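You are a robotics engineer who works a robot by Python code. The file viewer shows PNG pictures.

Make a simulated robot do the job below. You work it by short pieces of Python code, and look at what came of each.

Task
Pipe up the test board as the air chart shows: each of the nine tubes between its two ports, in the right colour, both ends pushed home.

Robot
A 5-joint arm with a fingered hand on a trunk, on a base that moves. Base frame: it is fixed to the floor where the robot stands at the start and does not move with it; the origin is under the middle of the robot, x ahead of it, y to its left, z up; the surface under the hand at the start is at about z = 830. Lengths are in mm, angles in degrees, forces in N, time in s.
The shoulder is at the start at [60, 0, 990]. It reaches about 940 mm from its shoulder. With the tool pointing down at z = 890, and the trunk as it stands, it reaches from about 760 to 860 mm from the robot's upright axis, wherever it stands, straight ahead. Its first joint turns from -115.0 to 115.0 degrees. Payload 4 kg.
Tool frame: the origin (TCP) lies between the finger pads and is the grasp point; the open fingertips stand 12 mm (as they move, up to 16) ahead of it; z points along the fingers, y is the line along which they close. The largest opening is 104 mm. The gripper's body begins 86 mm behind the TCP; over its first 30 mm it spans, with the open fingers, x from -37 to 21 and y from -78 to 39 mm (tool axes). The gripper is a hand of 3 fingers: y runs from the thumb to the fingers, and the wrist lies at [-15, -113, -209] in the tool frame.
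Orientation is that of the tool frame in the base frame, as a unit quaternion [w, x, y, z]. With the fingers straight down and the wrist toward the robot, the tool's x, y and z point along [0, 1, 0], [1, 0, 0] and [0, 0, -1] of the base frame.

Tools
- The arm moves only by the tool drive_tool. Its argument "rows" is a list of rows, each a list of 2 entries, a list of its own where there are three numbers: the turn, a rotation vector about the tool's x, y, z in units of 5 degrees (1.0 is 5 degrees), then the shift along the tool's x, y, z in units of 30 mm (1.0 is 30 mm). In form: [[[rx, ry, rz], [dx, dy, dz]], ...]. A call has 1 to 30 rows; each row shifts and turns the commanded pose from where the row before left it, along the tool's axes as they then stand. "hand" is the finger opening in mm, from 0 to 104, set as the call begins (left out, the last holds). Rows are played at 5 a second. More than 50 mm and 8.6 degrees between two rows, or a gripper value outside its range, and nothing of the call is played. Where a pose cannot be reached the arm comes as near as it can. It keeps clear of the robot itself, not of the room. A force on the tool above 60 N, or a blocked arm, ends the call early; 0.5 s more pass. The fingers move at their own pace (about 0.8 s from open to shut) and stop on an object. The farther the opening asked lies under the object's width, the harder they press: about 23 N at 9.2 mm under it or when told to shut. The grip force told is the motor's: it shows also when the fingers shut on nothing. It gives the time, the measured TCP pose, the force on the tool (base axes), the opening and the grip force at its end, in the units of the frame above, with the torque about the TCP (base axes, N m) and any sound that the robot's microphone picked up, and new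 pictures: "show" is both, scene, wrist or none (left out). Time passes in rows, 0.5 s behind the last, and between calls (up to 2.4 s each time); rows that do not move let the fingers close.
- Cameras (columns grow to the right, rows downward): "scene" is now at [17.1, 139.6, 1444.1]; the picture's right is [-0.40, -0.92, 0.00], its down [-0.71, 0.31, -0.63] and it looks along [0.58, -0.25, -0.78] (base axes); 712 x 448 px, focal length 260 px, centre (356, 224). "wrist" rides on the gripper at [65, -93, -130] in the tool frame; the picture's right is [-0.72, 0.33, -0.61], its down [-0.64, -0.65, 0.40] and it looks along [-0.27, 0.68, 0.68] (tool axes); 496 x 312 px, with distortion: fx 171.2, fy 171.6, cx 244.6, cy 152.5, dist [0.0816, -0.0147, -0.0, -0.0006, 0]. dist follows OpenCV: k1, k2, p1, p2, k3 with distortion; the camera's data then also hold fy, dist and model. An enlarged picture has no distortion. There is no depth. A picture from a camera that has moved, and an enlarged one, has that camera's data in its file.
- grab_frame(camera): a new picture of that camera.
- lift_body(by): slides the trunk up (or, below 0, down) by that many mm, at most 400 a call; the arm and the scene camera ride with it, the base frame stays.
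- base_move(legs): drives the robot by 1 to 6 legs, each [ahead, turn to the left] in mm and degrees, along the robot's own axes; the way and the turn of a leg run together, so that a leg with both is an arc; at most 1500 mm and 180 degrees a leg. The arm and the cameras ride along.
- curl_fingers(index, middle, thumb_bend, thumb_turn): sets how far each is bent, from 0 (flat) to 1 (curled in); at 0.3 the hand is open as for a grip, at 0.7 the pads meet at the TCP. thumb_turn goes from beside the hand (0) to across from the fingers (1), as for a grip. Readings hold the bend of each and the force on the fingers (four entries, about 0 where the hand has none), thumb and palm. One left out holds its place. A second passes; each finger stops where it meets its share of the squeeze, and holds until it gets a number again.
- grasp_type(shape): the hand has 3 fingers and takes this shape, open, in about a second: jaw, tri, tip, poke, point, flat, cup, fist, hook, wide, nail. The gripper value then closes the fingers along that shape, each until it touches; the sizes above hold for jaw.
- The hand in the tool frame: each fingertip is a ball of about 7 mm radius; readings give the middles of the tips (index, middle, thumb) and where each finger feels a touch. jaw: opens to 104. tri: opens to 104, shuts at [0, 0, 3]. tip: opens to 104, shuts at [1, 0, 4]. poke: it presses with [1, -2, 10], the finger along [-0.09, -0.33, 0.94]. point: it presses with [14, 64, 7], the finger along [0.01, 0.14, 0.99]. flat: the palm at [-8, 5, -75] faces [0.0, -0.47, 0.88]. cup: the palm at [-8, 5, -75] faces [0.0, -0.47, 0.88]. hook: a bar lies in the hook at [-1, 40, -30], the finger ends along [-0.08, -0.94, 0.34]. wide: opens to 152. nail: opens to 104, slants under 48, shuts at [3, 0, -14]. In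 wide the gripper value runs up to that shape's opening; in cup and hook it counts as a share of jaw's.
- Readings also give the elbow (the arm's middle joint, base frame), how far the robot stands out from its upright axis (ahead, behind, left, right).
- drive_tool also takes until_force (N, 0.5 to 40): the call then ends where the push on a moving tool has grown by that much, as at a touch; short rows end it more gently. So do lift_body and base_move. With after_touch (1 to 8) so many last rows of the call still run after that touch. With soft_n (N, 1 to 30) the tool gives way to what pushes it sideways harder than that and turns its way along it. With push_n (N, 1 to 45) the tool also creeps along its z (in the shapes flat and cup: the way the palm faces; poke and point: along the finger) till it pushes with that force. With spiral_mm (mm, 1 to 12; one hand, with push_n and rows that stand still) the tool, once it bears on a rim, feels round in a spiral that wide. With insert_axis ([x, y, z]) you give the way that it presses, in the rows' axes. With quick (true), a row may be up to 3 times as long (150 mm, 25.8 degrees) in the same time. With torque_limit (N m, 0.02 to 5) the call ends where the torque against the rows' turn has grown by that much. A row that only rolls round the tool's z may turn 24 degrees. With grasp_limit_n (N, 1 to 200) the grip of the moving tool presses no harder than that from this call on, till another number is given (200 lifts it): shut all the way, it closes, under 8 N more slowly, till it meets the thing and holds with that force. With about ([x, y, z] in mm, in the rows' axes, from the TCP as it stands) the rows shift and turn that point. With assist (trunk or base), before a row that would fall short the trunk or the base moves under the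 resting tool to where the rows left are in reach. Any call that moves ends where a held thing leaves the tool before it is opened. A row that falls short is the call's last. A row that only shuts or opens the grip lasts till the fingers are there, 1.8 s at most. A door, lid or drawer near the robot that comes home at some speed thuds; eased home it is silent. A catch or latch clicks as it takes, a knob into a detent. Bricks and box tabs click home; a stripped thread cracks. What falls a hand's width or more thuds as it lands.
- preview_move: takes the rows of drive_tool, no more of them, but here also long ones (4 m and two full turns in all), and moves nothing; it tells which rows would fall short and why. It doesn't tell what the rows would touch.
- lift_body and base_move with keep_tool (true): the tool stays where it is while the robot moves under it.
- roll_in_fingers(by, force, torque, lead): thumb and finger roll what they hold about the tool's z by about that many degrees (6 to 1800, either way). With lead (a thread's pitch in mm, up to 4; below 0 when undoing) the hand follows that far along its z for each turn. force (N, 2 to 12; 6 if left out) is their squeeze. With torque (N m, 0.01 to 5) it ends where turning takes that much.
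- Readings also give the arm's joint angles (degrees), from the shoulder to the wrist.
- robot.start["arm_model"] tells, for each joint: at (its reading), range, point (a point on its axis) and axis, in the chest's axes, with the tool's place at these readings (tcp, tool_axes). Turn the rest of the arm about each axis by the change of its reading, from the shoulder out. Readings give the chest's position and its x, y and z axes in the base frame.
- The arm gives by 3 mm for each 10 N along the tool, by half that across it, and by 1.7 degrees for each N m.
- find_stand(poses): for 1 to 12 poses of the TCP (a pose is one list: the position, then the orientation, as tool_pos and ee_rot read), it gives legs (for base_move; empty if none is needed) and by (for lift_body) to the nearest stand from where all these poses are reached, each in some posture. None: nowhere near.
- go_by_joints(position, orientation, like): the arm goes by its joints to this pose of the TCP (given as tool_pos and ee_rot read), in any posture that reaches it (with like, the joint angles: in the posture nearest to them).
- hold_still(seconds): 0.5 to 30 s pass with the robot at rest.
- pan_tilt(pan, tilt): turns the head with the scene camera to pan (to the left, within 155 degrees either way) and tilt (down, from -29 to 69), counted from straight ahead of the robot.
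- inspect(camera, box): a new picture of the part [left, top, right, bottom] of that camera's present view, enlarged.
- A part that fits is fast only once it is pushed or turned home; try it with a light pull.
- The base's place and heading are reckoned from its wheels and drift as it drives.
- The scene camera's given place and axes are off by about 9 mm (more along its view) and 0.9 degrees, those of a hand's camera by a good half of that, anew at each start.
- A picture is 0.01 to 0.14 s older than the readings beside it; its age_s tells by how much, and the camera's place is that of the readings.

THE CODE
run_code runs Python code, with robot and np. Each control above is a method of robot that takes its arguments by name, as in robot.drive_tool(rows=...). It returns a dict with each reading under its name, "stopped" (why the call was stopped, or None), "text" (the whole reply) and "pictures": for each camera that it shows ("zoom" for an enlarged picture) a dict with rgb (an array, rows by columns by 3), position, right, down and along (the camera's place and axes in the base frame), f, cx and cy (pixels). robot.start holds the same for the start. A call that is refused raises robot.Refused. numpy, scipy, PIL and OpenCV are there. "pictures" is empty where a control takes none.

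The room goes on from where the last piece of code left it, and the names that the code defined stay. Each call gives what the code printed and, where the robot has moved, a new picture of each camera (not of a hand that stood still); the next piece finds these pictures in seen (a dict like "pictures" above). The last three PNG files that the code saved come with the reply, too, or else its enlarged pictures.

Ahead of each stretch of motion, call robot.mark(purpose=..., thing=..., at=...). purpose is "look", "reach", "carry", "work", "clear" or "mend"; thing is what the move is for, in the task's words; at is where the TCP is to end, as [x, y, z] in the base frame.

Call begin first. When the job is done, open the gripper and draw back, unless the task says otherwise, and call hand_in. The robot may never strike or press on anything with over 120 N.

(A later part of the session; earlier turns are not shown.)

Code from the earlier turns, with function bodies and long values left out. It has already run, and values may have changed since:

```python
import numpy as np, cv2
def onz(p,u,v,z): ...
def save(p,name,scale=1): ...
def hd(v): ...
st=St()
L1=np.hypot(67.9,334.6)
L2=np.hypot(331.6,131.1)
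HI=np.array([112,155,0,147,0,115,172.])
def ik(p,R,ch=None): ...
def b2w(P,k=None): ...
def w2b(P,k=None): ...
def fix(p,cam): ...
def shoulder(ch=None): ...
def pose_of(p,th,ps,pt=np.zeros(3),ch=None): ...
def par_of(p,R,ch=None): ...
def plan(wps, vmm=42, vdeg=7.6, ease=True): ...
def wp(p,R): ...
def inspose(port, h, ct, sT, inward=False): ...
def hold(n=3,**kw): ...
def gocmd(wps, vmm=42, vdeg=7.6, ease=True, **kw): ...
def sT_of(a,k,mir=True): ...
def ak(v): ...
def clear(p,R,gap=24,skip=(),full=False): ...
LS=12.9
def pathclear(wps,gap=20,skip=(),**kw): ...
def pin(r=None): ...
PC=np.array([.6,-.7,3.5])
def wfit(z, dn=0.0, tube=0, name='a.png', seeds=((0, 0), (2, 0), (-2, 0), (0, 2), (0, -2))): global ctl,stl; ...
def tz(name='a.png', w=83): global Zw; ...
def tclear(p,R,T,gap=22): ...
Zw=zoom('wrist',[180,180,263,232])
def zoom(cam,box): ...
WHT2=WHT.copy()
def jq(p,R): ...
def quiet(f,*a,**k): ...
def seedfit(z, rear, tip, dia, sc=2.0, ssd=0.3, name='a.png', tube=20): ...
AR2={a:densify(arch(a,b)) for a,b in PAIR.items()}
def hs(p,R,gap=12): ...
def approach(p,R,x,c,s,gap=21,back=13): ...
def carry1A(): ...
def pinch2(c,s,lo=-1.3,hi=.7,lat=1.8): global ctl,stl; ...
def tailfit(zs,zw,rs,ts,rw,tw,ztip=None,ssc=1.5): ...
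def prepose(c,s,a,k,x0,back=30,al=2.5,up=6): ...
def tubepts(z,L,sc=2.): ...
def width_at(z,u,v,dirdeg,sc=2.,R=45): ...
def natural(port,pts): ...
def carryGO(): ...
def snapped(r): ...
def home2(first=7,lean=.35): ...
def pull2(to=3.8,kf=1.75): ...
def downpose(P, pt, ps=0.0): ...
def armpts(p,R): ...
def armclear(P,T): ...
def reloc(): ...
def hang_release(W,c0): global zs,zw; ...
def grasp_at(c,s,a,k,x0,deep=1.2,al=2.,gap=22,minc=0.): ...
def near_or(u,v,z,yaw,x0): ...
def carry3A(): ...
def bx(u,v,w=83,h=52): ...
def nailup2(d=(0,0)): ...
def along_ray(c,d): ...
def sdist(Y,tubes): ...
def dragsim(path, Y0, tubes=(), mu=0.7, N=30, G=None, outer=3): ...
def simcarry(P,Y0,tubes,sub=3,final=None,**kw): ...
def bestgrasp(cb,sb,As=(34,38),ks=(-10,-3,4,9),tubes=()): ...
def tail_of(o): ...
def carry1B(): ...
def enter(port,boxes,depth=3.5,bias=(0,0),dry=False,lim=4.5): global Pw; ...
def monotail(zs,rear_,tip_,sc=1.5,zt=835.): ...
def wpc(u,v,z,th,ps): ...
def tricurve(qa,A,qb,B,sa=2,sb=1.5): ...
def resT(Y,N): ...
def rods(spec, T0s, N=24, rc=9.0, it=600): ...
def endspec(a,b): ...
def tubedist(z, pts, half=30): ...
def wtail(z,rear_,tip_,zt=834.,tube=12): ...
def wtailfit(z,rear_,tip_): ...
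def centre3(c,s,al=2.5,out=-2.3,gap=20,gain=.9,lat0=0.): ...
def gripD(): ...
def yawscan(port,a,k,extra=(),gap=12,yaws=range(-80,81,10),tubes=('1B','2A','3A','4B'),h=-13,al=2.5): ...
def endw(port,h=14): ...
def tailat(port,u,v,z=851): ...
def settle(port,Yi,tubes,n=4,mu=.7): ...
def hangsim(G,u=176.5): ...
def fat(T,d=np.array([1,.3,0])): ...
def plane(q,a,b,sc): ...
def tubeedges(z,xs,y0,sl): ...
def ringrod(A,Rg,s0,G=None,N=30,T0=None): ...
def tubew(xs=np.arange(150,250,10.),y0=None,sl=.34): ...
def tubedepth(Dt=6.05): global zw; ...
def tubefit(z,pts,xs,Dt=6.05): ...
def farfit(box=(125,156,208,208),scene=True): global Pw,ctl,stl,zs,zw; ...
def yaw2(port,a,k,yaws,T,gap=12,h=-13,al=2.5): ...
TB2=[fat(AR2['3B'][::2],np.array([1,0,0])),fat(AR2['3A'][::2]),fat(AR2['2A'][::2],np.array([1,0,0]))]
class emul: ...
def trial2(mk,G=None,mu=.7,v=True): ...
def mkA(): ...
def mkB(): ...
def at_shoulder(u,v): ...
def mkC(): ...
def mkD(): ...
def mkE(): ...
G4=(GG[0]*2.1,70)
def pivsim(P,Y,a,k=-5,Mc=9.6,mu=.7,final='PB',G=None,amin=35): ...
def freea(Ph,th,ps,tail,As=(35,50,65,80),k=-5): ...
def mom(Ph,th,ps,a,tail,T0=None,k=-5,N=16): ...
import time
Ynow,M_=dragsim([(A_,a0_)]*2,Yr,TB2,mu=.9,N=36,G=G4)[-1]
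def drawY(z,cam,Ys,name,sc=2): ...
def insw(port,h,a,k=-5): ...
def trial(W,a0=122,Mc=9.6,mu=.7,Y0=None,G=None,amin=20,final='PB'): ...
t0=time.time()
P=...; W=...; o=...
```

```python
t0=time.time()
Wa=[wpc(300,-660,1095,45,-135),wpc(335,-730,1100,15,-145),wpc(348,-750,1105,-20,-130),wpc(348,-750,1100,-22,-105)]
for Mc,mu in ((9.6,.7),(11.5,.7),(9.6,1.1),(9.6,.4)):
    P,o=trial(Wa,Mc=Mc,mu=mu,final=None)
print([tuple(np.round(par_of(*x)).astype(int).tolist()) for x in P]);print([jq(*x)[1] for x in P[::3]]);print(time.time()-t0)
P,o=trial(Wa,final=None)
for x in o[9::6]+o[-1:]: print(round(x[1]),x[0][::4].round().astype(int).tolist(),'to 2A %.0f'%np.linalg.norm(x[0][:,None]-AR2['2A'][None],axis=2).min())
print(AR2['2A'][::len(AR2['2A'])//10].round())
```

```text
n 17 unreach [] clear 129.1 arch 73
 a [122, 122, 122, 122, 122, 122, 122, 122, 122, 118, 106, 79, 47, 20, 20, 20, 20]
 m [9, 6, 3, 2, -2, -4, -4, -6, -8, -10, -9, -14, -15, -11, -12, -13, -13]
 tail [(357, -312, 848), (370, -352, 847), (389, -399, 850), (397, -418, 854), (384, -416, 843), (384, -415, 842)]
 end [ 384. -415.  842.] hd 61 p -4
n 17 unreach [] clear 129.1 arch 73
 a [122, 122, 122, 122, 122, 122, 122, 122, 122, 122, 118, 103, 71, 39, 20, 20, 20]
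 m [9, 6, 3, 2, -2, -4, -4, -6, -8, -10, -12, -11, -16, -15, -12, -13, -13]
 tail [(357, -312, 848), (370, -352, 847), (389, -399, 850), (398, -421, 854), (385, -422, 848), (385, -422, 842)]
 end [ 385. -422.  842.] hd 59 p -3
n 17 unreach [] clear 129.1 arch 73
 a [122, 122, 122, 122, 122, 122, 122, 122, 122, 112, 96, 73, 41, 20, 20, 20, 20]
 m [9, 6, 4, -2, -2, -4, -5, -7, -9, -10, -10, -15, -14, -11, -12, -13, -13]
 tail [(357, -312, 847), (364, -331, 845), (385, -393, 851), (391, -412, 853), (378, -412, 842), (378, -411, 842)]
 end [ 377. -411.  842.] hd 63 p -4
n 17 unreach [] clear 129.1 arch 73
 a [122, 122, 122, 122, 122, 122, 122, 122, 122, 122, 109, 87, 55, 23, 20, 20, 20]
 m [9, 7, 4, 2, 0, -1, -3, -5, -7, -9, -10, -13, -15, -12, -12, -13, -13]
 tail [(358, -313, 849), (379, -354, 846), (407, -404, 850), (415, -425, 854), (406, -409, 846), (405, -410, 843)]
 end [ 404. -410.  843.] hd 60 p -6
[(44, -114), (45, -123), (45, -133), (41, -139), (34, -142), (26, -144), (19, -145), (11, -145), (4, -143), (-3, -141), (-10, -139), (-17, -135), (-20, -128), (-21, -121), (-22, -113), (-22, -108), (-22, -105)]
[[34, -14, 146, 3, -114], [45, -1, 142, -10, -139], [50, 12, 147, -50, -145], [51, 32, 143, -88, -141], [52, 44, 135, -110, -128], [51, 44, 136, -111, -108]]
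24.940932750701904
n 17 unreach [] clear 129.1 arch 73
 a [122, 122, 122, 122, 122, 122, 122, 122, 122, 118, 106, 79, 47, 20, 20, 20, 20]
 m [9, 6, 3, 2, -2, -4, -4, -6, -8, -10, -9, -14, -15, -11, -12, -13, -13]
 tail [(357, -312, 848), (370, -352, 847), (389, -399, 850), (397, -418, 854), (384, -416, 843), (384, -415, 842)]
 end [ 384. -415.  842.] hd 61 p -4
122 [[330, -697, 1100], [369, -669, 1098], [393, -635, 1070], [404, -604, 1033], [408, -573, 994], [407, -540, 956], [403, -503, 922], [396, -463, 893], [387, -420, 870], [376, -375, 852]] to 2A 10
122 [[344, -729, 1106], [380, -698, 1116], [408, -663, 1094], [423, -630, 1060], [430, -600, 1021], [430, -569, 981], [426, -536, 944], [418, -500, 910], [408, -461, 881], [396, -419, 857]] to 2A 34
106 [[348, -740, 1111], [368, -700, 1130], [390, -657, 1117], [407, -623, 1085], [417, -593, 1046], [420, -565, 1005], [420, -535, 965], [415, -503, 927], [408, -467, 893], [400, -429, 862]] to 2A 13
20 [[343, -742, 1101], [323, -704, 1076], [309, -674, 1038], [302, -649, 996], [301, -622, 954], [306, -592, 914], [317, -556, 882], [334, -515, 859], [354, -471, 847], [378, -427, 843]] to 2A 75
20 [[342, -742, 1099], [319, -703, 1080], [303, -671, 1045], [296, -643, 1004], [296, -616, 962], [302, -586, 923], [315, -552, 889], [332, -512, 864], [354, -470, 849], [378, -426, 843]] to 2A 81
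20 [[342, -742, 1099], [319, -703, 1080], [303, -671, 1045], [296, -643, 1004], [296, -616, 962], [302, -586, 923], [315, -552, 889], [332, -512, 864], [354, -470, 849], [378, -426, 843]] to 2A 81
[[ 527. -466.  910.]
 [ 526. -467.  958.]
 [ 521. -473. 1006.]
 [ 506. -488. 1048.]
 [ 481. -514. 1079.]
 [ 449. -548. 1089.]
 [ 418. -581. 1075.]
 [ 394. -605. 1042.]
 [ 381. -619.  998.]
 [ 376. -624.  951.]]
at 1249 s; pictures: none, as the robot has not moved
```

```python
print([(T[0].round().tolist(),T[-1].round().tolist()) for T in TB2],len(AR2['2A']))
def dense(T,n=240):
    s_=np.r_[0,np.cumsum(np.linalg.norm(np.diff(T,axis=0),axis=1))];t=np.linspace(0,s_[-1],n);return np.c_[[np.interp(t,s_,T[:,i]) for i in range(3)]].T
TB2=list(TB2[:3])+[dense(AR2['2A'])]
t0=time.time()
for H in ((325,-770,1100),(310,-795,1090),(335,-755,1110)):
    Wa=[wpc(290,-665,1090,45,-135),wpc(H[0]-10,H[1]+25,H[2]-5,15,-145),wpc(*H,-19,-130),wpc(*H,-20,-110)]
    print(H);P,o=trial(Wa+[wpc(370,-725,1030,15,-65),insw('PB',25,32)],amin=32)
    print(o[-1][0][::4].round().astype(int).tolist())
print(time.time()-t0)
```

```text
[([455.0, -502.0, 910.0], [381.0, -224.0, 906.0]), ([527.0, -502.0, 910.0], [381.0, -305.0, 906.0]), ([527.0, -466.0, 910.0], [391.0, -624.0, 911.0])] 120
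(325, -770, 1100)
n 29 unreach [5, 6, 7, 8] clear 68.3 arch 29
 a [122, 122, 122, 122, 122, 122, 122, 122, 122, 122, 108, 93, 61, 32, 32, 32, 32, 32, 32, 32, 32, 32, 32, 32, 32, 32, 32, 32, 32]
 m [9, 6, 4, 0, -4, -4, -4, -6, -7, -9, -10, -10, -15, -13, -14, -15, -16, -16, -17, -17, -18, -18, -18, -18, -17, -17, -16, -15, -14]
 tail [(357, -312, 847), (370, -350, 847), (386, -408, 850), (396, -436, 853), (382, -434, 845), (382, -433, 844), (380, -432, 845), (378, -428, 845), (377, -425, 845), (377, -419, 845)]
 end [ 385. -387.  842.] hd 43 p -5
[[376, -711, 917], [363, -697, 962], [335, -663, 984], [308, -622, 978], [290, -582, 955], [284, -543, 924], [291, -505, 893], [311, -467, 868], [340, -430, 851], [375, -395, 844]]
(310, -795, 1090)
n 29 unreach [4, 5, 6, 7, 8] clear 68.3 arch 29
 a [123, 123, 123, 123, 123, 123, 123, 113, 101, 80, 48, 32, 32, 32, 32, 32, 32, 32, 32, 32, 32, 32, 32, 32, 32, 32, 32, 32, 32]
 m [9, 7, 4, 1, -4, -6, -10, -10, -10, -11, -12, -10, -11, -12, -13, -15, -16, -16, -17, -17, -17, -17, -17, -17, -17, -16, -15, -14, -14]
 tail [(357, -312, 847), (370, -353, 847), (376, -406, 850), (374, -420, 846), (368, -422, 844), (363, -428, 846), (359, -428, 845), (357, -424, 844), (356, -420, 845), (355, -414, 846)]
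 end [ 361. -381.  842.] hd 49 p -6
[[376, -711, 917], [363, -697, 962], [334, -664, 984], [304, -625, 978], [284, -585, 955], [275, -547, 925], [280, -508, 894], [296, -468, 868], [321, -429, 852], [352, -391, 844]]
(335, -755, 1110)
n 29 unreach [5, 6, 7, 8] clear 68.3 arch 29
 a [122, 122, 122, 122, 122, 122, 122, 122, 122, 122, 110, 92, 60, 32, 32, 32, 32, 32, 32, 32, 32, 32, 32, 32, 32, 32, 32, 32, 32]
 m [9, 6, 3, 1, -2, -5, -4, -5, -7, -9, -10, -10, -15, -13, -14, -15, -16, -17, -17, -18, -18, -18, -18, -18, -17, -17, -16, -15, -15]
 tail [(357, -312, 848), (370, -349, 847), (385, -396, 851), (398, -428, 854), (384, -427, 846), (384, -426, 845), (382, -425, 845), (380, -422, 845), (379, -419, 845), (379, -413, 846)]
 end [ 387. -380.  842.] hd 45 p -6
[[376, -711, 917], [364, -696, 962], [337, -661, 984], [311, -619, 978], [294, -578, 955], [289, -539, 925], [296, -501, 894], [315, -462, 868], [344, -425, 852], [378, -389, 844]]
39.766140937805176
at 1249 s; pictures: none, as the robot has not moved
```

```python
Wa=[wpc(295,-665,1090,46,-132),wpc(322,-750,1080,20,-145),wpc(325,-782,1092,-17,-132),wpc(325,-782,1095,-19,-122)]
P,o=trial(Wa,amin=32,final=None);print([jq(*x)[1] for x in P])
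```

```text
n 15 unreach [6, 7] clear 141.1 arch 103
 a [122, 122, 122, 122, 122, 122, 122, 122, 122, 122, 106, 90, 58, 32, 32]
 m [9, 6, 4, -2, -3, -2, -4, -6, -7, -9, -10, -10, -15, -12, -13]
 tail [(357, -313, 848), (369, -348, 848), (391, -412, 848), (401, -440, 852), (387, -437, 844)]
 end [ 388. -437.  842.] hd 60 p -4
[[34, -14, 145, 4, -114], [38, -9, 144, 1, -123], [43, -4, 142, -2, -132], [47, 0, 143, -12, -138], [49, 4, 145, -24, -142], [51, 9, 146, -38, -144], [53, 15, 147, -51, -145], [54, 21, 147, -64, -145], [54, 27, 146, -77, -143], [55, 33, 144, -88, -142], [55, 38, 142, -97, -139], [56, 43, 139, -105, -136], [56, 45, 137, -110, -130], [56, 44, 138, -111, -125], [56, 44, 138, -111, -122]]
at 1249 s; pictures: none, as the robot has not moved
```

```python
Wa=[wpc(297,-668,1088,46,-132),wpc(326,-755,1074,20,-145),wpc(327,-784,1088,-17,-132),wpc(326,-782,1093,-19,-124)]
P=pathclear(Wa,12)
if all(ik(*x)[2] for x in P):
    robot.mark(purpose='mend',thing='white tube 2B - PUSHER BACK: turn the plug back in the pinch',at=Wa[-1][:3].tolist())
    r=gocmd(Wa,vmm=36,vdeg=7);pin();tz('b.png')
    zs=zoom('scene',[390,130,630,281]);save(zs,'a.png',2)
```

```text
n 15 all ok True qmin [  34.  -13.    0.  137.    0. -111. -145.] qmax [  56.   45.    0.  146.    0.    3. -114.]
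[207.4, 182.8, 165.4, 154.3, 148.6, 147.2, 143.9, 141.4, 139.7, 135.6, 132.5, 131.4, 134.1, 140.6, 143.4]
t 1253 stop None pos [ 287.9 -762.9 1091.9] err [-2.19 -1.62  0.61] rot err 0.3 F [0.4, 0.0, -1.1] gap 6.5 grip 16.0
t 1252.8 F 14.1 14.1 tips [0.4 8.7 3.1] [  1.2 -11.1   2.6] dist 19.8 axis pt [ 1.4  -0.73  5.34] bias [0.71 0.44 2.88]
at 1253 s; pictures: scene, wrist, b.png, a.png
```

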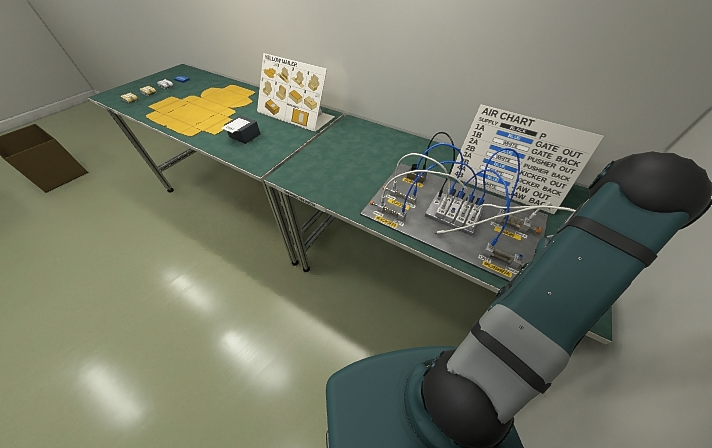

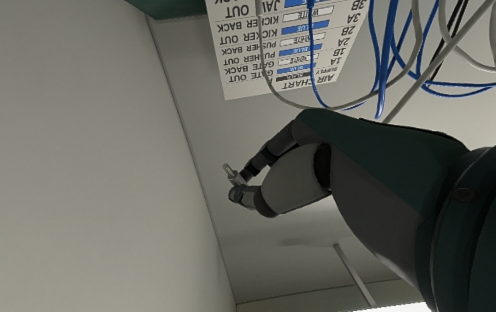

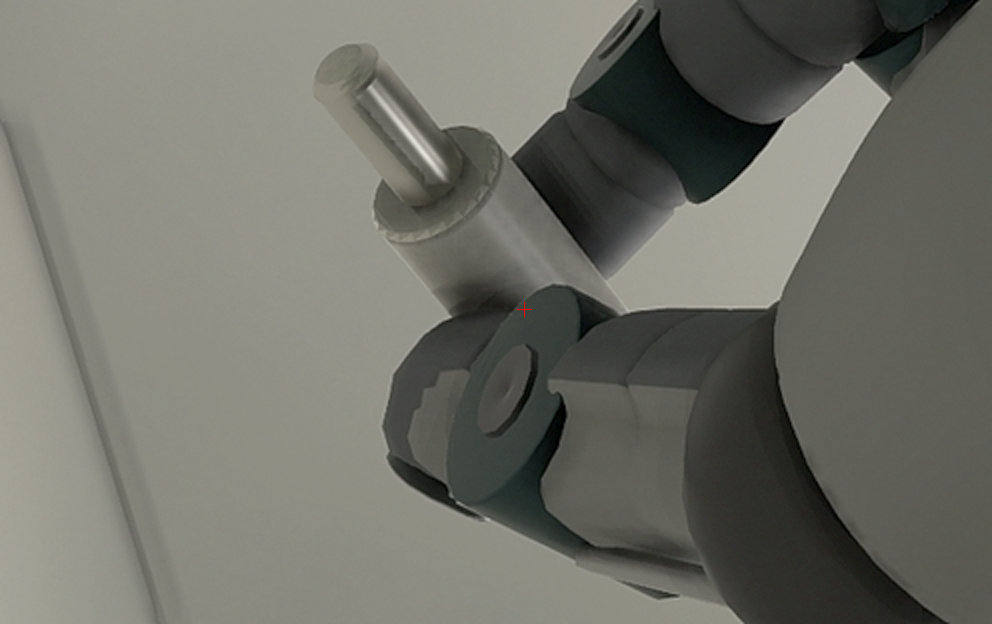

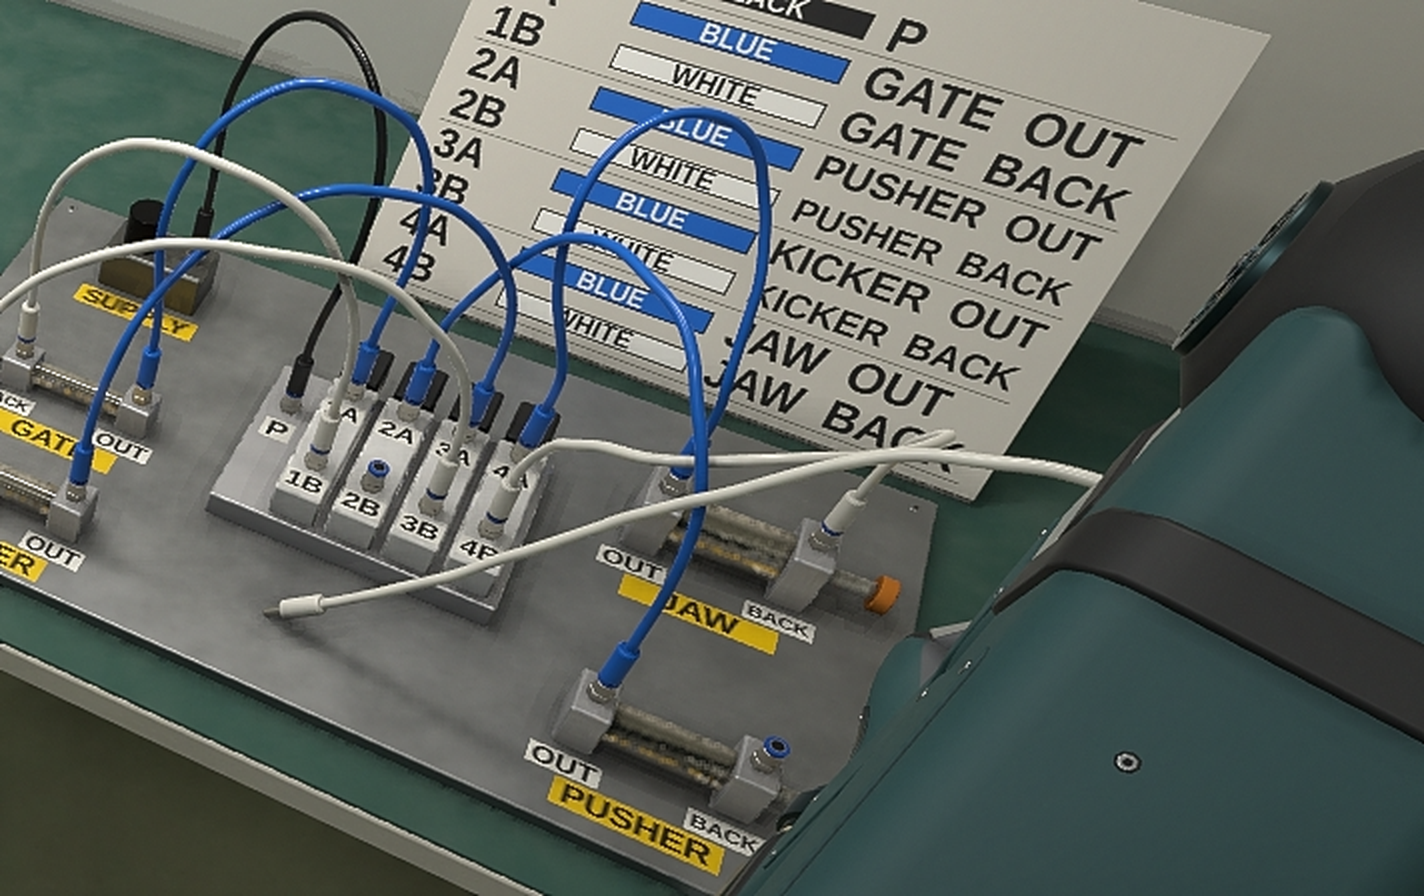

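```python
c,s=seedfit(Zw,(570,330),(345,72),135,tube=0)
ctl=st.R.T@(c-st.p);stl=st.R.T@s;print(ctl,stl,ak(stl));gripD();print(st.r['touch'],st.r['finger forces'])
r=hold(1);pin();tz('b.png')
```

```text
cost 5 n [30] c [ 289.22 -766.73 1090.59] hd -98 pitch -66 sd [1.32 0.34 0.68] [6.6 5.2] 
score 39 board [ 324.21 -784.52 1090.59] hd -95 pitch -66
outward 0.1 along 2.7 toward index 1.1 skew -3 a,k [107.  -0.]
[ 3.49 -0.08  2.45] [ 0.96 -0.   -0.28] (np.float64(106.50919007215275), np.float64(-0.24059702492642845))
marker -1.05 yc -1.20 D -0.6
[[1.1, 5.1, 4.6], None, [1.0, -7.0, 3.2]] [14.1, 0.1, 0.0, 0.1, 14.1, 0.1]
t 1256 None gap 6.5 grip 16.2 [14.1, 0.0, 0.0, 0.0, 14.2, 0.0] [[0.4, 8.7, 3.1], [-8.1, -1.8, -59.3], [1.2, -11.1, 2.6]] [[1.1, 5.3, 3.6], None, [1.1, -5.8, 2.7]] [-0.37, -0.22, 0.14]
t 1255.9 F 14.1 14.2 tips [0.4 8.7 3.1] [  1.2 -11.1   2.6] dist 19.8 axis pt [ 1.6  -0.17  3.59] bias [0.99 0.17 0.89]
at 1256 s; pictures: scene, wrist, a.png, b.png
```

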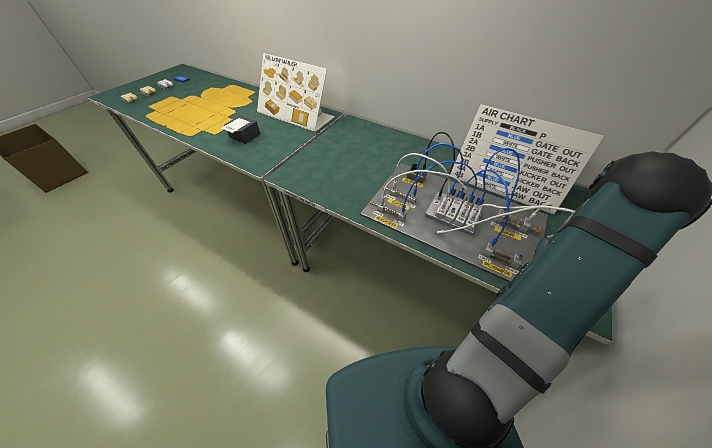

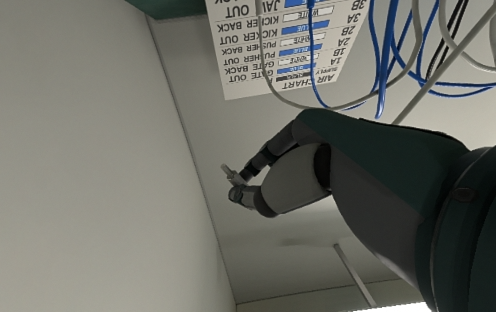

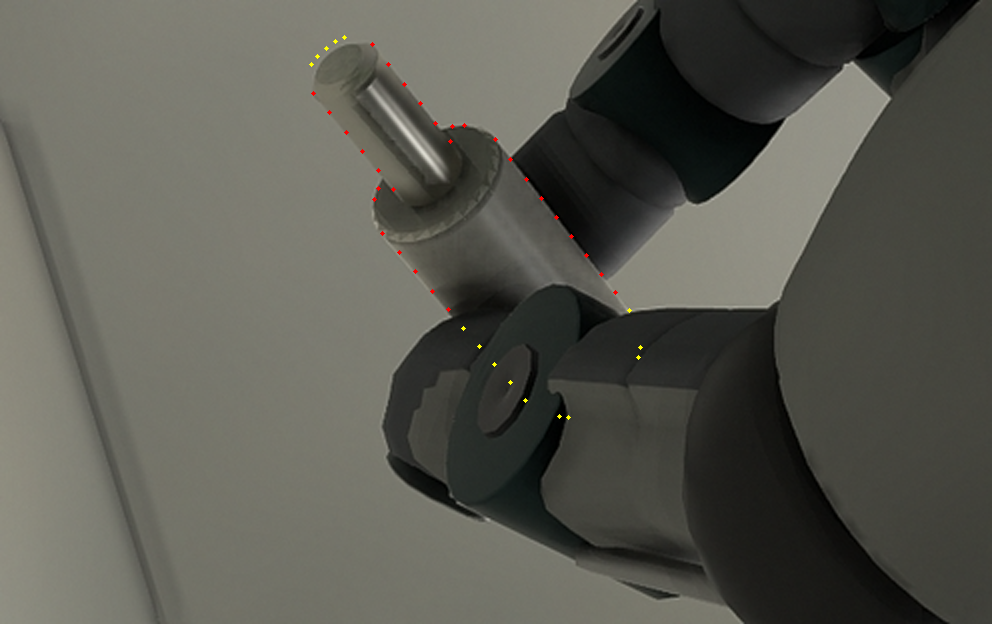

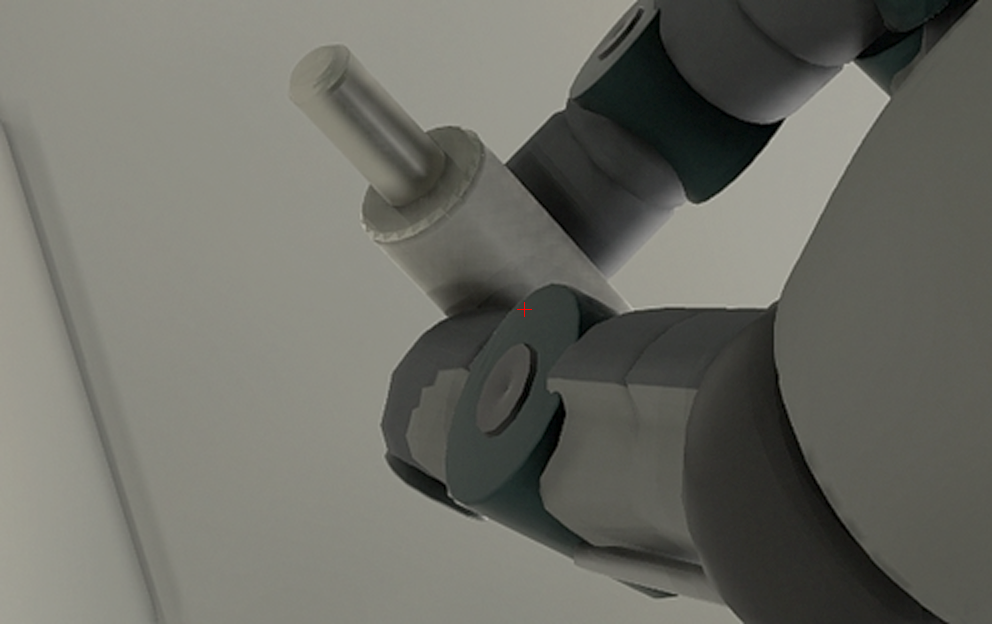

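```python
c,s=wfit(Zw,name=None);print(ak(stl))
q=fix(zs,'scene');tipb=b2w(onz(q,265/2,613/2,843));print('tip',tipb)
tail=tipb+np.array([6,-22,10.])
H=b2w(st.p+st.R@PC)
for th in (-19,-5,10):
  for ps in (-135,-124,-112,-100,-85):
    print(th,ps,[round(mom(H,th,ps,a,tail,N=14)[0]) for a in (103,90,75,60,45,35)])
m_,M_,Yr,Tr=mom(H,*par_of(st.p,st.R),103,tail,N=36,k=0);drawY(zs,'scene',[(Yr,(255,0,0))],'a.png');print(Yr[::4].round())
```

```text
cost 4 n [35] c [ 288.73 -767.21 1090.04] hd -97 pitch -63 sd [0.7  0.14 0.48] [1.5 1. ] 
outward -0.1 along 3.3 toward index 0.6 skew -4 a,k [103.  -2.]
(np.float64(103.41009075740719), np.float64(-1.677936060426809))
tip [ 360.71 -442.74  843.  ]
-19 -135 [-10, -13, -15, -15, -14, -13]
-19 -124 [-14, -14, -15, -15, -14, -13]
-19 -112 [-19, -17, -16, -16, -15, -14]
-19 -100 [-24, -22, -19, -17, -16, -15]
-19 -85 [-31, -30, -25, -21, -18, -16]
-5 -135 [-8, -6, -14, -14, -14, -13]
-5 -124 [-11, -9, -13, -14, -14, -14]
-5 -112 [-15, -14, -14, -15, -15, -14]
-5 -100 [-19, -19, -17, -17, -16, -15]
-5 -85 [-24, -26, -24, -21, -19, -17]
10 -135 [-5, -4, -2, -13, -13, -12]
10 -124 [-7, -6, -4, -13, -13, -13]
10 -112 [-10, -9, -8, -13, -14, -14]
10 -100 [-12, -13, -13, -14, -15, -15]
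10 -85 [-12, -19, -20, -19, -18, -17]
[[ 325. -782. 1104.]
 [ 327. -743. 1133.]
 [ 330. -694. 1127.]
 [ 334. -653. 1100.]
 [ 338. -619. 1063.]
 [ 342. -590. 1023.]
 [ 347. -563.  981.]
 [ 352. -535.  940.]
 [ 358. -505.  901.]
 [ 365. -473.  863.]]
at 1256 s; pictures: a.png
```

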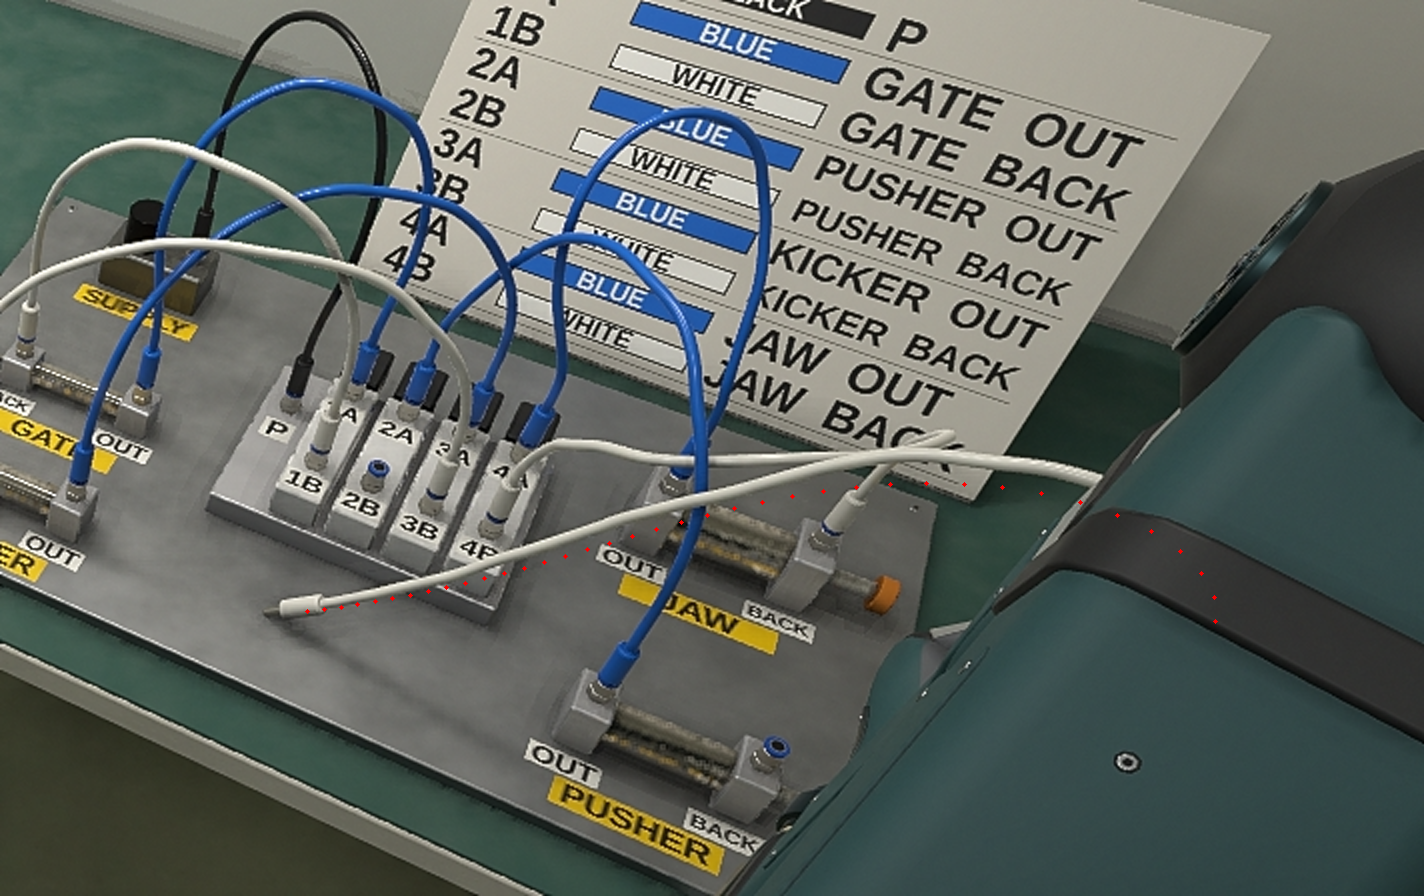

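```python
Wa=[wpc(330,-778,1090,-18,-103)]
robot.mark(purpose='mend',thing='white tube 2B - PUSHER BACK: turn the plug back in the pinch',at=Wa[-1][:3].tolist())
r=gocmd(Wa,vmm=30,vdeg=5);pin();tz('b.png')
zs=zoom('scene',[390,130,630,281]);save(zs,'a.png',2)
```

```text
t 1258 stop None pos [ 291.5 -759.2 1090.1] err [-2.48 -2.01  0.85] rot err 0.2 F [0.4, -0.9, -0.3] gap 6.5 grip 15.3
t 1257.6 F 13.9 14.2 tips [0.4 8.7 3.1] [  1.2 -11.1   2.6] dist 19.8 axis pt [ 1.47 -0.43  3.98] bias [0.83 0.13 1.26]
at 1258 s; pictures: scene, wrist, b.png, a.png
```

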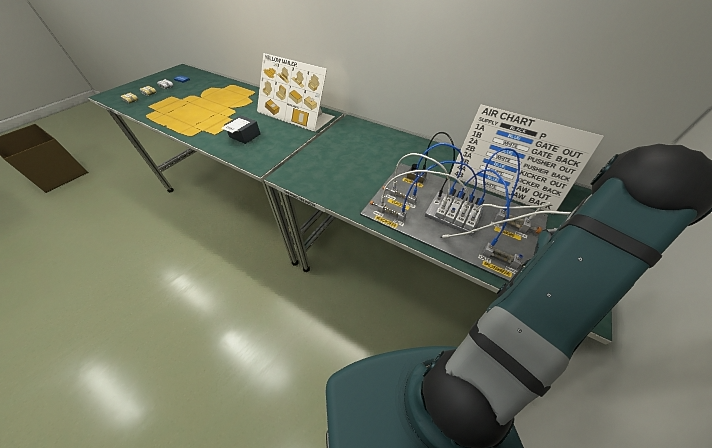

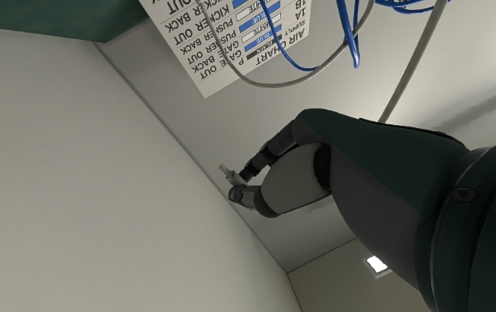

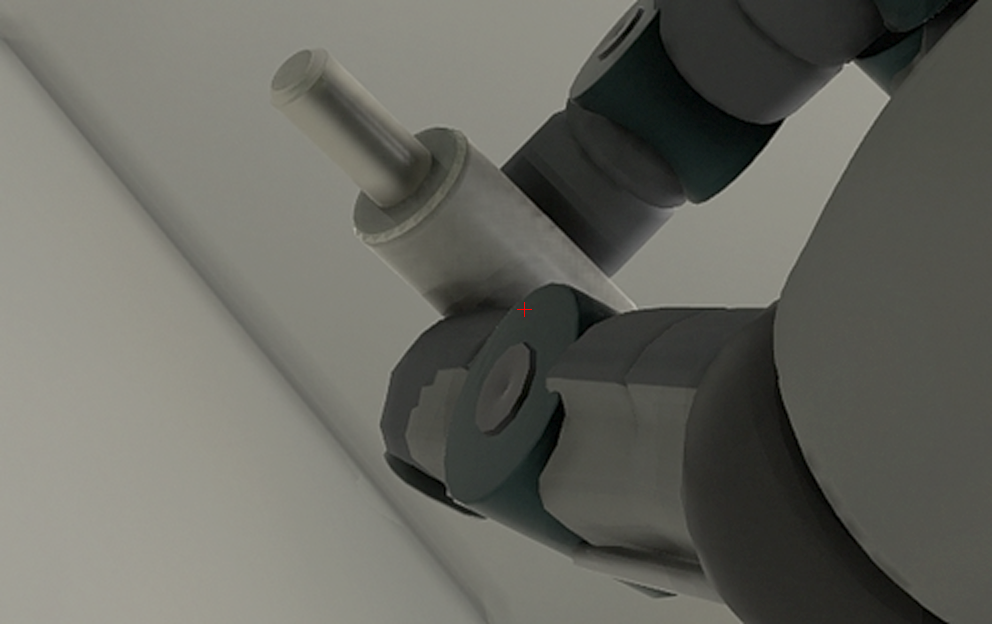

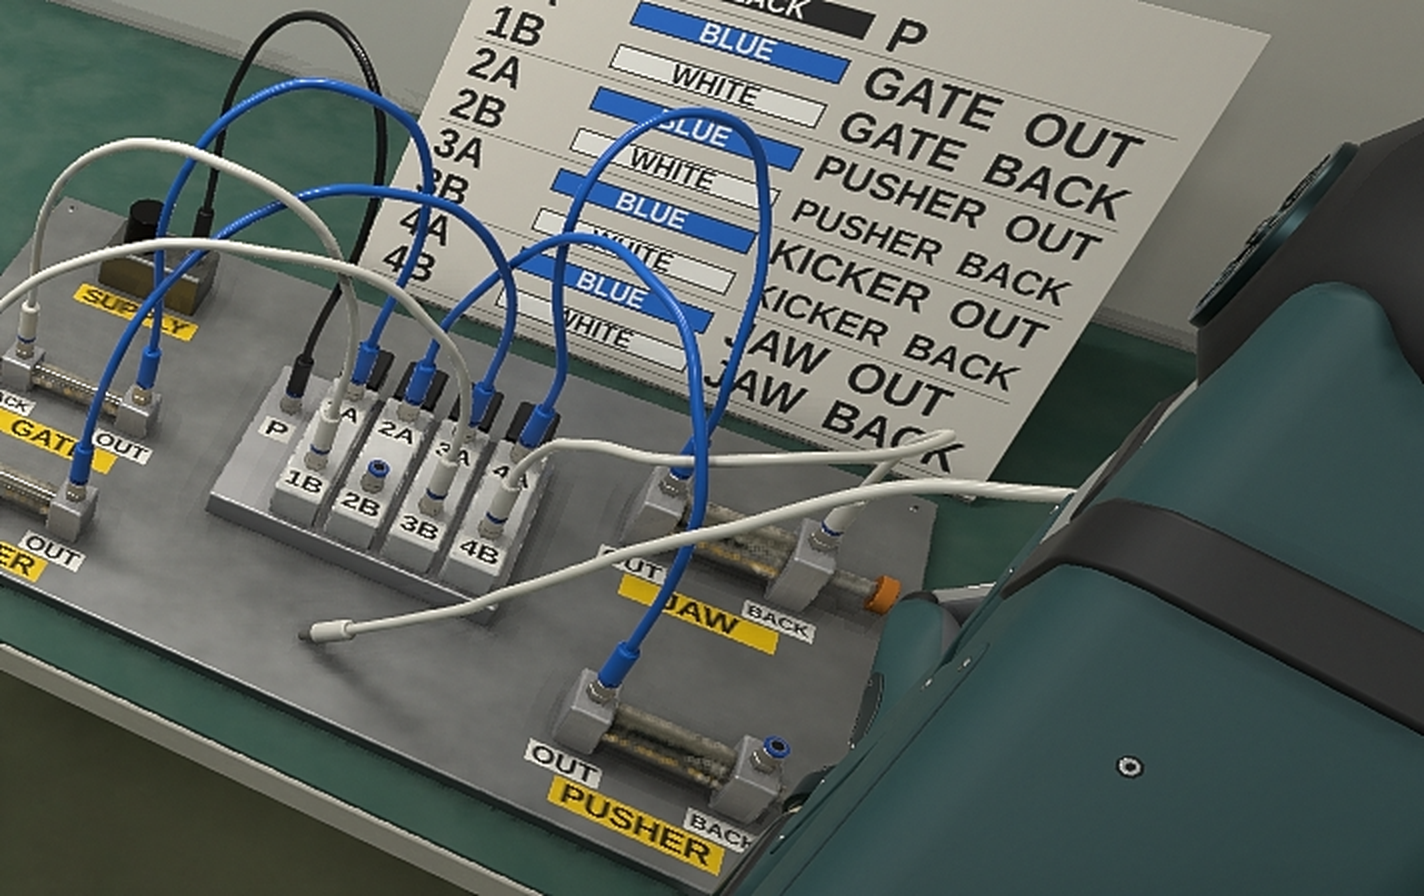

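```python
c,s=wfit(Zw,name=None)
robot.mark(purpose='mend',thing='white tube 2B - PUSHER BACK: ease the pinch so the plug swings back',at=st.p.tolist())
r=hold(3,grasp_limit_n=12);pin();tz('b.png')
zs=zoom('scene',[390,130,630,281]);save(zs,'a.png',2)
```

```text
cost 3 n [29] c [ 293.14 -762.67 1086.9 ] hd -61 pitch -77 sd [0.7  0.18 0.51] [0.7 1.6] 
outward -0.2 along 3.6 toward index 0.6 skew -4 a,k [99. -2.]
t 1259 None gap 7.0 grip 12.4 [12.2, 0.1, 0.1, 0.0, 12.3, 0.1] [[0.4, 8.7, 3.1], [-8.1, -1.9, -57.9], [1.6, -12.2, 2.6]] [[0.9, 4.5, 3.3], None, [0.9, -6.2, 2.8]] [-0.07, -0.16, -0.48]
t 1258.8 F 12.2 12.3 tips [0.4 8.7 3.1] [  1.6 -12.2   2.6] dist 20.9 axis pt [ 0.91 -0.85  3.27] bias [0.01 0.   0.44]
at 1259 s; pictures: scene, wrist, b.png, a.png
```

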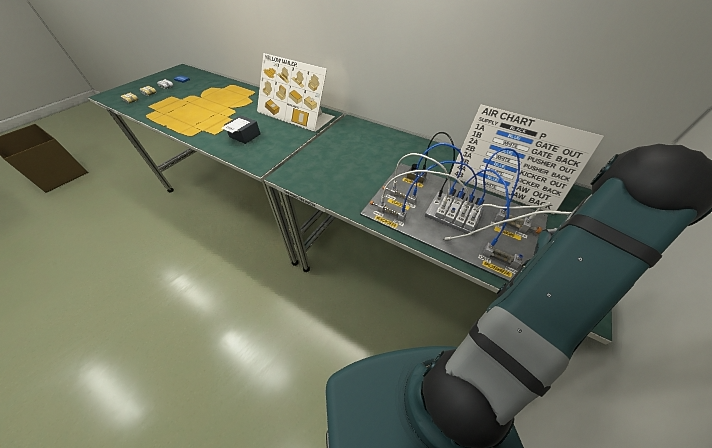

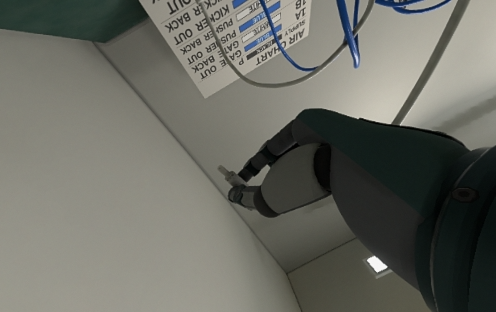

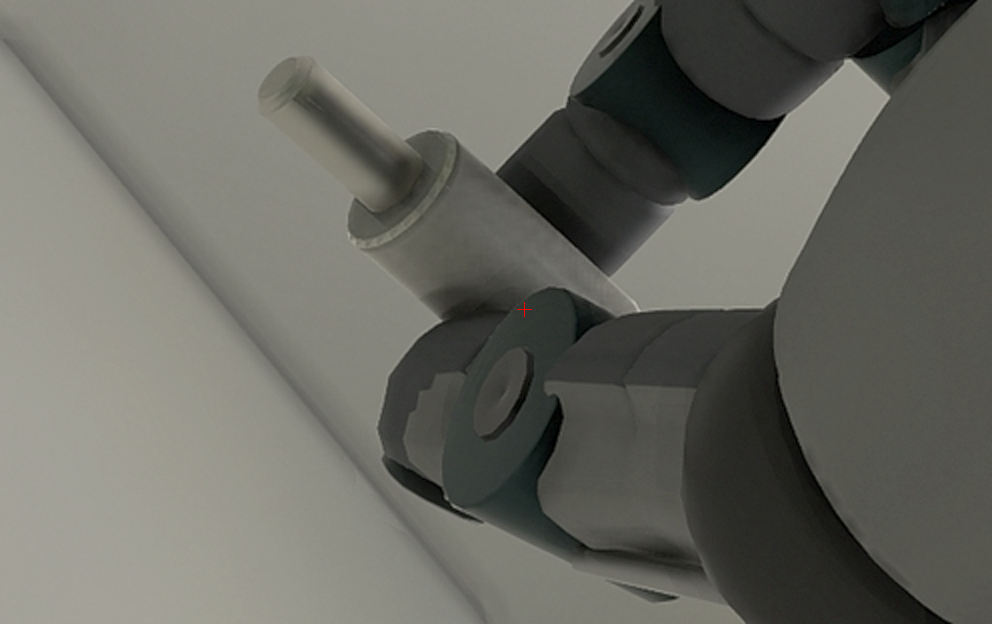

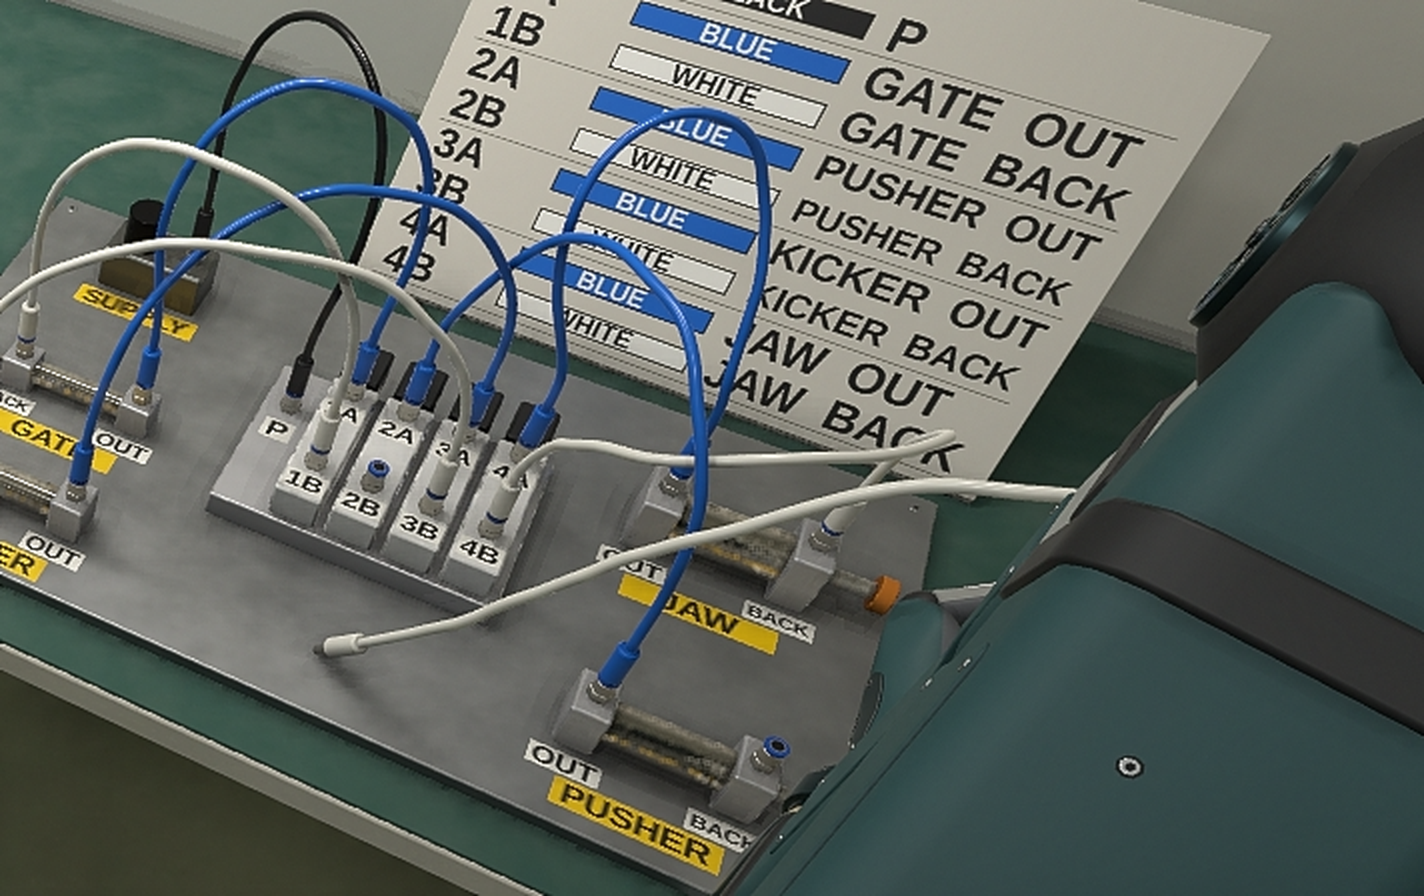

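```python
c,s=wfit(Zw,name=None);print(st.r['clock'])
q=fix(zs,'scene');tipb=b2w(onz(q,315/2,651/2,843));print('tip',tipb)
tail=tipb+np.array([3,-19,15.])
for H in ((330,-778,1090),(345,-780,1050),(365,-770,1050),(365,-760,1010)):
  for th,ps in ((-18,-103),(-12,-110),(-12,-90),(0,-100),(0,-80),(10,-80)):
    p,R=pose_of(w2b(np.array(H,float)),th,ps,PC)
    if not jq(p,R)[0]: continue
    o_=[mom(H,th,ps,a,tail,N=14,k=-2) for a in (95,80,65,50,40)]
    print(H,th,ps,[round(x[0]) for x in o_],'umin',[round(x[2][:,0].min()) for x in o_],'umax',[round(x[2][:,0].max()) for x in o_])
for a in (35,45,55):
  for tl_ in ((345,-500,855),(345,-450,855),(345,-400,850)):
    w=insw('PB',14,a);H=b2w(w[:3]);m_,M_,Y_,T_=mom(H,w[3],w[4],a,tl_,N=16,k=-2);print('ins',a,tl_,round(m_),round(M_),Y_[::3].round().astype(int).tolist())
```

```text
cost 5 n [31] c [ 293.1  -762.86 1087.25] hd -58 pitch -74 sd [0.74 0.19 0.53] [0.5 2. ] 
outward -0.1 along 3.4 toward index 0.7 skew -5 a,k [96. -1.]
1258.8
tip [ 348.85 -478.32  843.  ]
(330, -778, 1090) -18 -103 [-18, -17, -16, -15, -14] umin [290, 258, 239, 230, 229] umax [352, 352, 352, 352, 352]
(330, -778, 1090) -12 -110 [-14, -15, -15, -15, -14] umin [323, 268, 243, 232, 230] umax [352, 352, 352, 352, 352]
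(330, -778, 1090) -12 -90 [-20, -20, -18, -16, -15] umin [306, 271, 249, 235, 230] umax [352, 352, 352, 352, 352]
(330, -778, 1090) 0 -100 [-11, -14, -16, -16, -15] umin [333, 318, 266, 242, 233] umax [381, 352, 352, 352, 352]
(330, -778, 1090) 0 -80 [-17, -21, -20, -18, -17] umin [332, 305, 271, 250, 239] umax [358, 352, 352, 352, 352]
(330, -778, 1090) 10 -80 [-8, -16, -18, -18, -17] umin [333, 332, 303, 266, 250] umax [398, 359, 352, 352, 352]
(345, -780, 1050) -18 -103 [-16, -16, -15, -14, -14] umin [267, 243, 231, 228, 231] umax [352, 352, 352, 352, 352]
(345, -780, 1050) -12 -110 [-13, -15, -15, -15, -15] umin [292, 247, 232, 229, 233] umax [352, 352, 352, 352, 352]
(345, -780, 1050) -12 -90 [-18, -18, -16, -15, -14] umin [283, 253, 236, 228, 227] umax [352, 352, 352, 352, 352]
(345, -780, 1050) 0 -100 [-6, -14, -15, -15, -15] umin [348, 287, 246, 231, 228] umax [421, 352, 352, 352, 352]
(345, -780, 1050) 0 -80 [-12, -18, -18, -16, -15] umin [347, 282, 253, 236, 230] umax [383, 352, 352, 352, 352]
(345, -780, 1050) 10 -80 [-5, -10, -16, -16, -16] umin [348, 347, 278, 248, 237] umax [429, 389, 352, 352, 352]
(365, -770, 1050) -18 -103 [-16, -15, -15, -14, -14] umin [270, 247, 236, 234, 238] umax [365, 363, 362, 361, 361]
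(365, -770, 1050) -12 -110 [-13, -14, -14, -14, -14] umin [301, 252, 236, 234, 239] umax [366, 365, 363, 362, 362]
(365, -770, 1050) -12 -90 [-18, -17, -16, -14, -14] umin [285, 258, 242, 234, 233] umax [366, 364, 363, 361, 361]
(365, -770, 1050) 0 -100 [-6, -13, -15, -15, -15] umin [352, 294, 251, 236, 233] umax [437, 366, 365, 363, 362]
(365, -770, 1050) 0 -80 [-11, -18, -17, -16, -15] umin [352, 284, 258, 242, 236] umax [396, 365, 364, 363, 362]
(365, -770, 1050) 10 -80 [-4, -10, -16, -16, -15] umin [352, 352, 280, 252, 242] umax [447, 405, 365, 364, 363]
(365, -760, 1010) -18 -103 [-15, -14, -14, -14, -14] umin [242, 228, 223, 226, 233] umax [365, 363, 362, 361, 361]
(365, -760, 1010) -12 -110 [-13, -14, -14, -15, -15] umin [253, 230, 223, 227, 234] umax [366, 365, 363, 362, 362]
(365, -760, 1010) -12 -90 [-16, -16, -15, -14, -13] umin [253, 236, 226, 223, 225] umax [366, 364, 363, 361, 361]
(365, -760, 1010) 0 -100 [-1, -14, -14, -15, -15] umin [352, 251, 230, 223, 224] umax [467, 366, 365, 363, 362]
(365, -760, 1010) 0 -80 [-3, -16, -15, -14, -14] umin [352, 252, 236, 226, 223] umax [449, 365, 364, 363, 362]
(365, -760, 1010) 10 -80 [2, -3, -15, -15, -14] umin [352, 352, 248, 231, 225] umax [472, 452, 365, 364, 363]
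ins 35 (345, -500, 855) -8 16 [[375, -711, 945], [325, -703, 1006], [250, -674, 990], [218, -626, 930], [245, -570, 876], [310, -521, 856]]
ins 35 (345, -450, 855) -11 15 [[375, -711, 945], [329, -693, 1007], [262, -647, 995], [234, -590, 941], [256, -530, 888], [313, -474, 861]]
ins 35 (345, -400, 850) -13 15 [[375, -711, 945], [337, -682, 1008], [283, -620, 999], [261, -556, 950], [276, -492, 898], [319, -430, 862]]
ins 45 (345, -500, 855) -10 16 [[375, -711, 945], [325, -704, 1006], [250, -674, 990], [218, -627, 930], [245, -570, 876], [310, -521, 856]]
ins 45 (345, -450, 855) -12 15 [[375, -711, 945], [329, -693, 1007], [262, -647, 995], [234, -590, 941], [256, -530, 889], [313, -474, 861]]
ins 45 (345, -400, 850) -14 15 [[375, -711, 945], [337, -682, 1008], [284, -620, 1000], [261, -556, 951], [277, -492, 899], [320, -430, 862]]
ins 55 (345, -500, 855) -11 16 [[375, -711, 945], [325, -704, 1006], [250, -675, 990], [219, -627, 931], [246, -570, 876], [310, -521, 856]]
ins 55 (345, -450, 855) -13 15 [[375, -711, 945], [329, -693, 1007], [262, -647, 996], [234, -590, 942], [256, -530, 889], [313, -474, 861]]
ins 55 (345, -400, 850) -14 15 [[375, -711, 945], [337, -682, 1009], [284, -620, 1000], [262, -556, 952], [277, -492, 899], [320, -430, 863]]
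at 1259 s; pictures: none, as the robot has not moved
```

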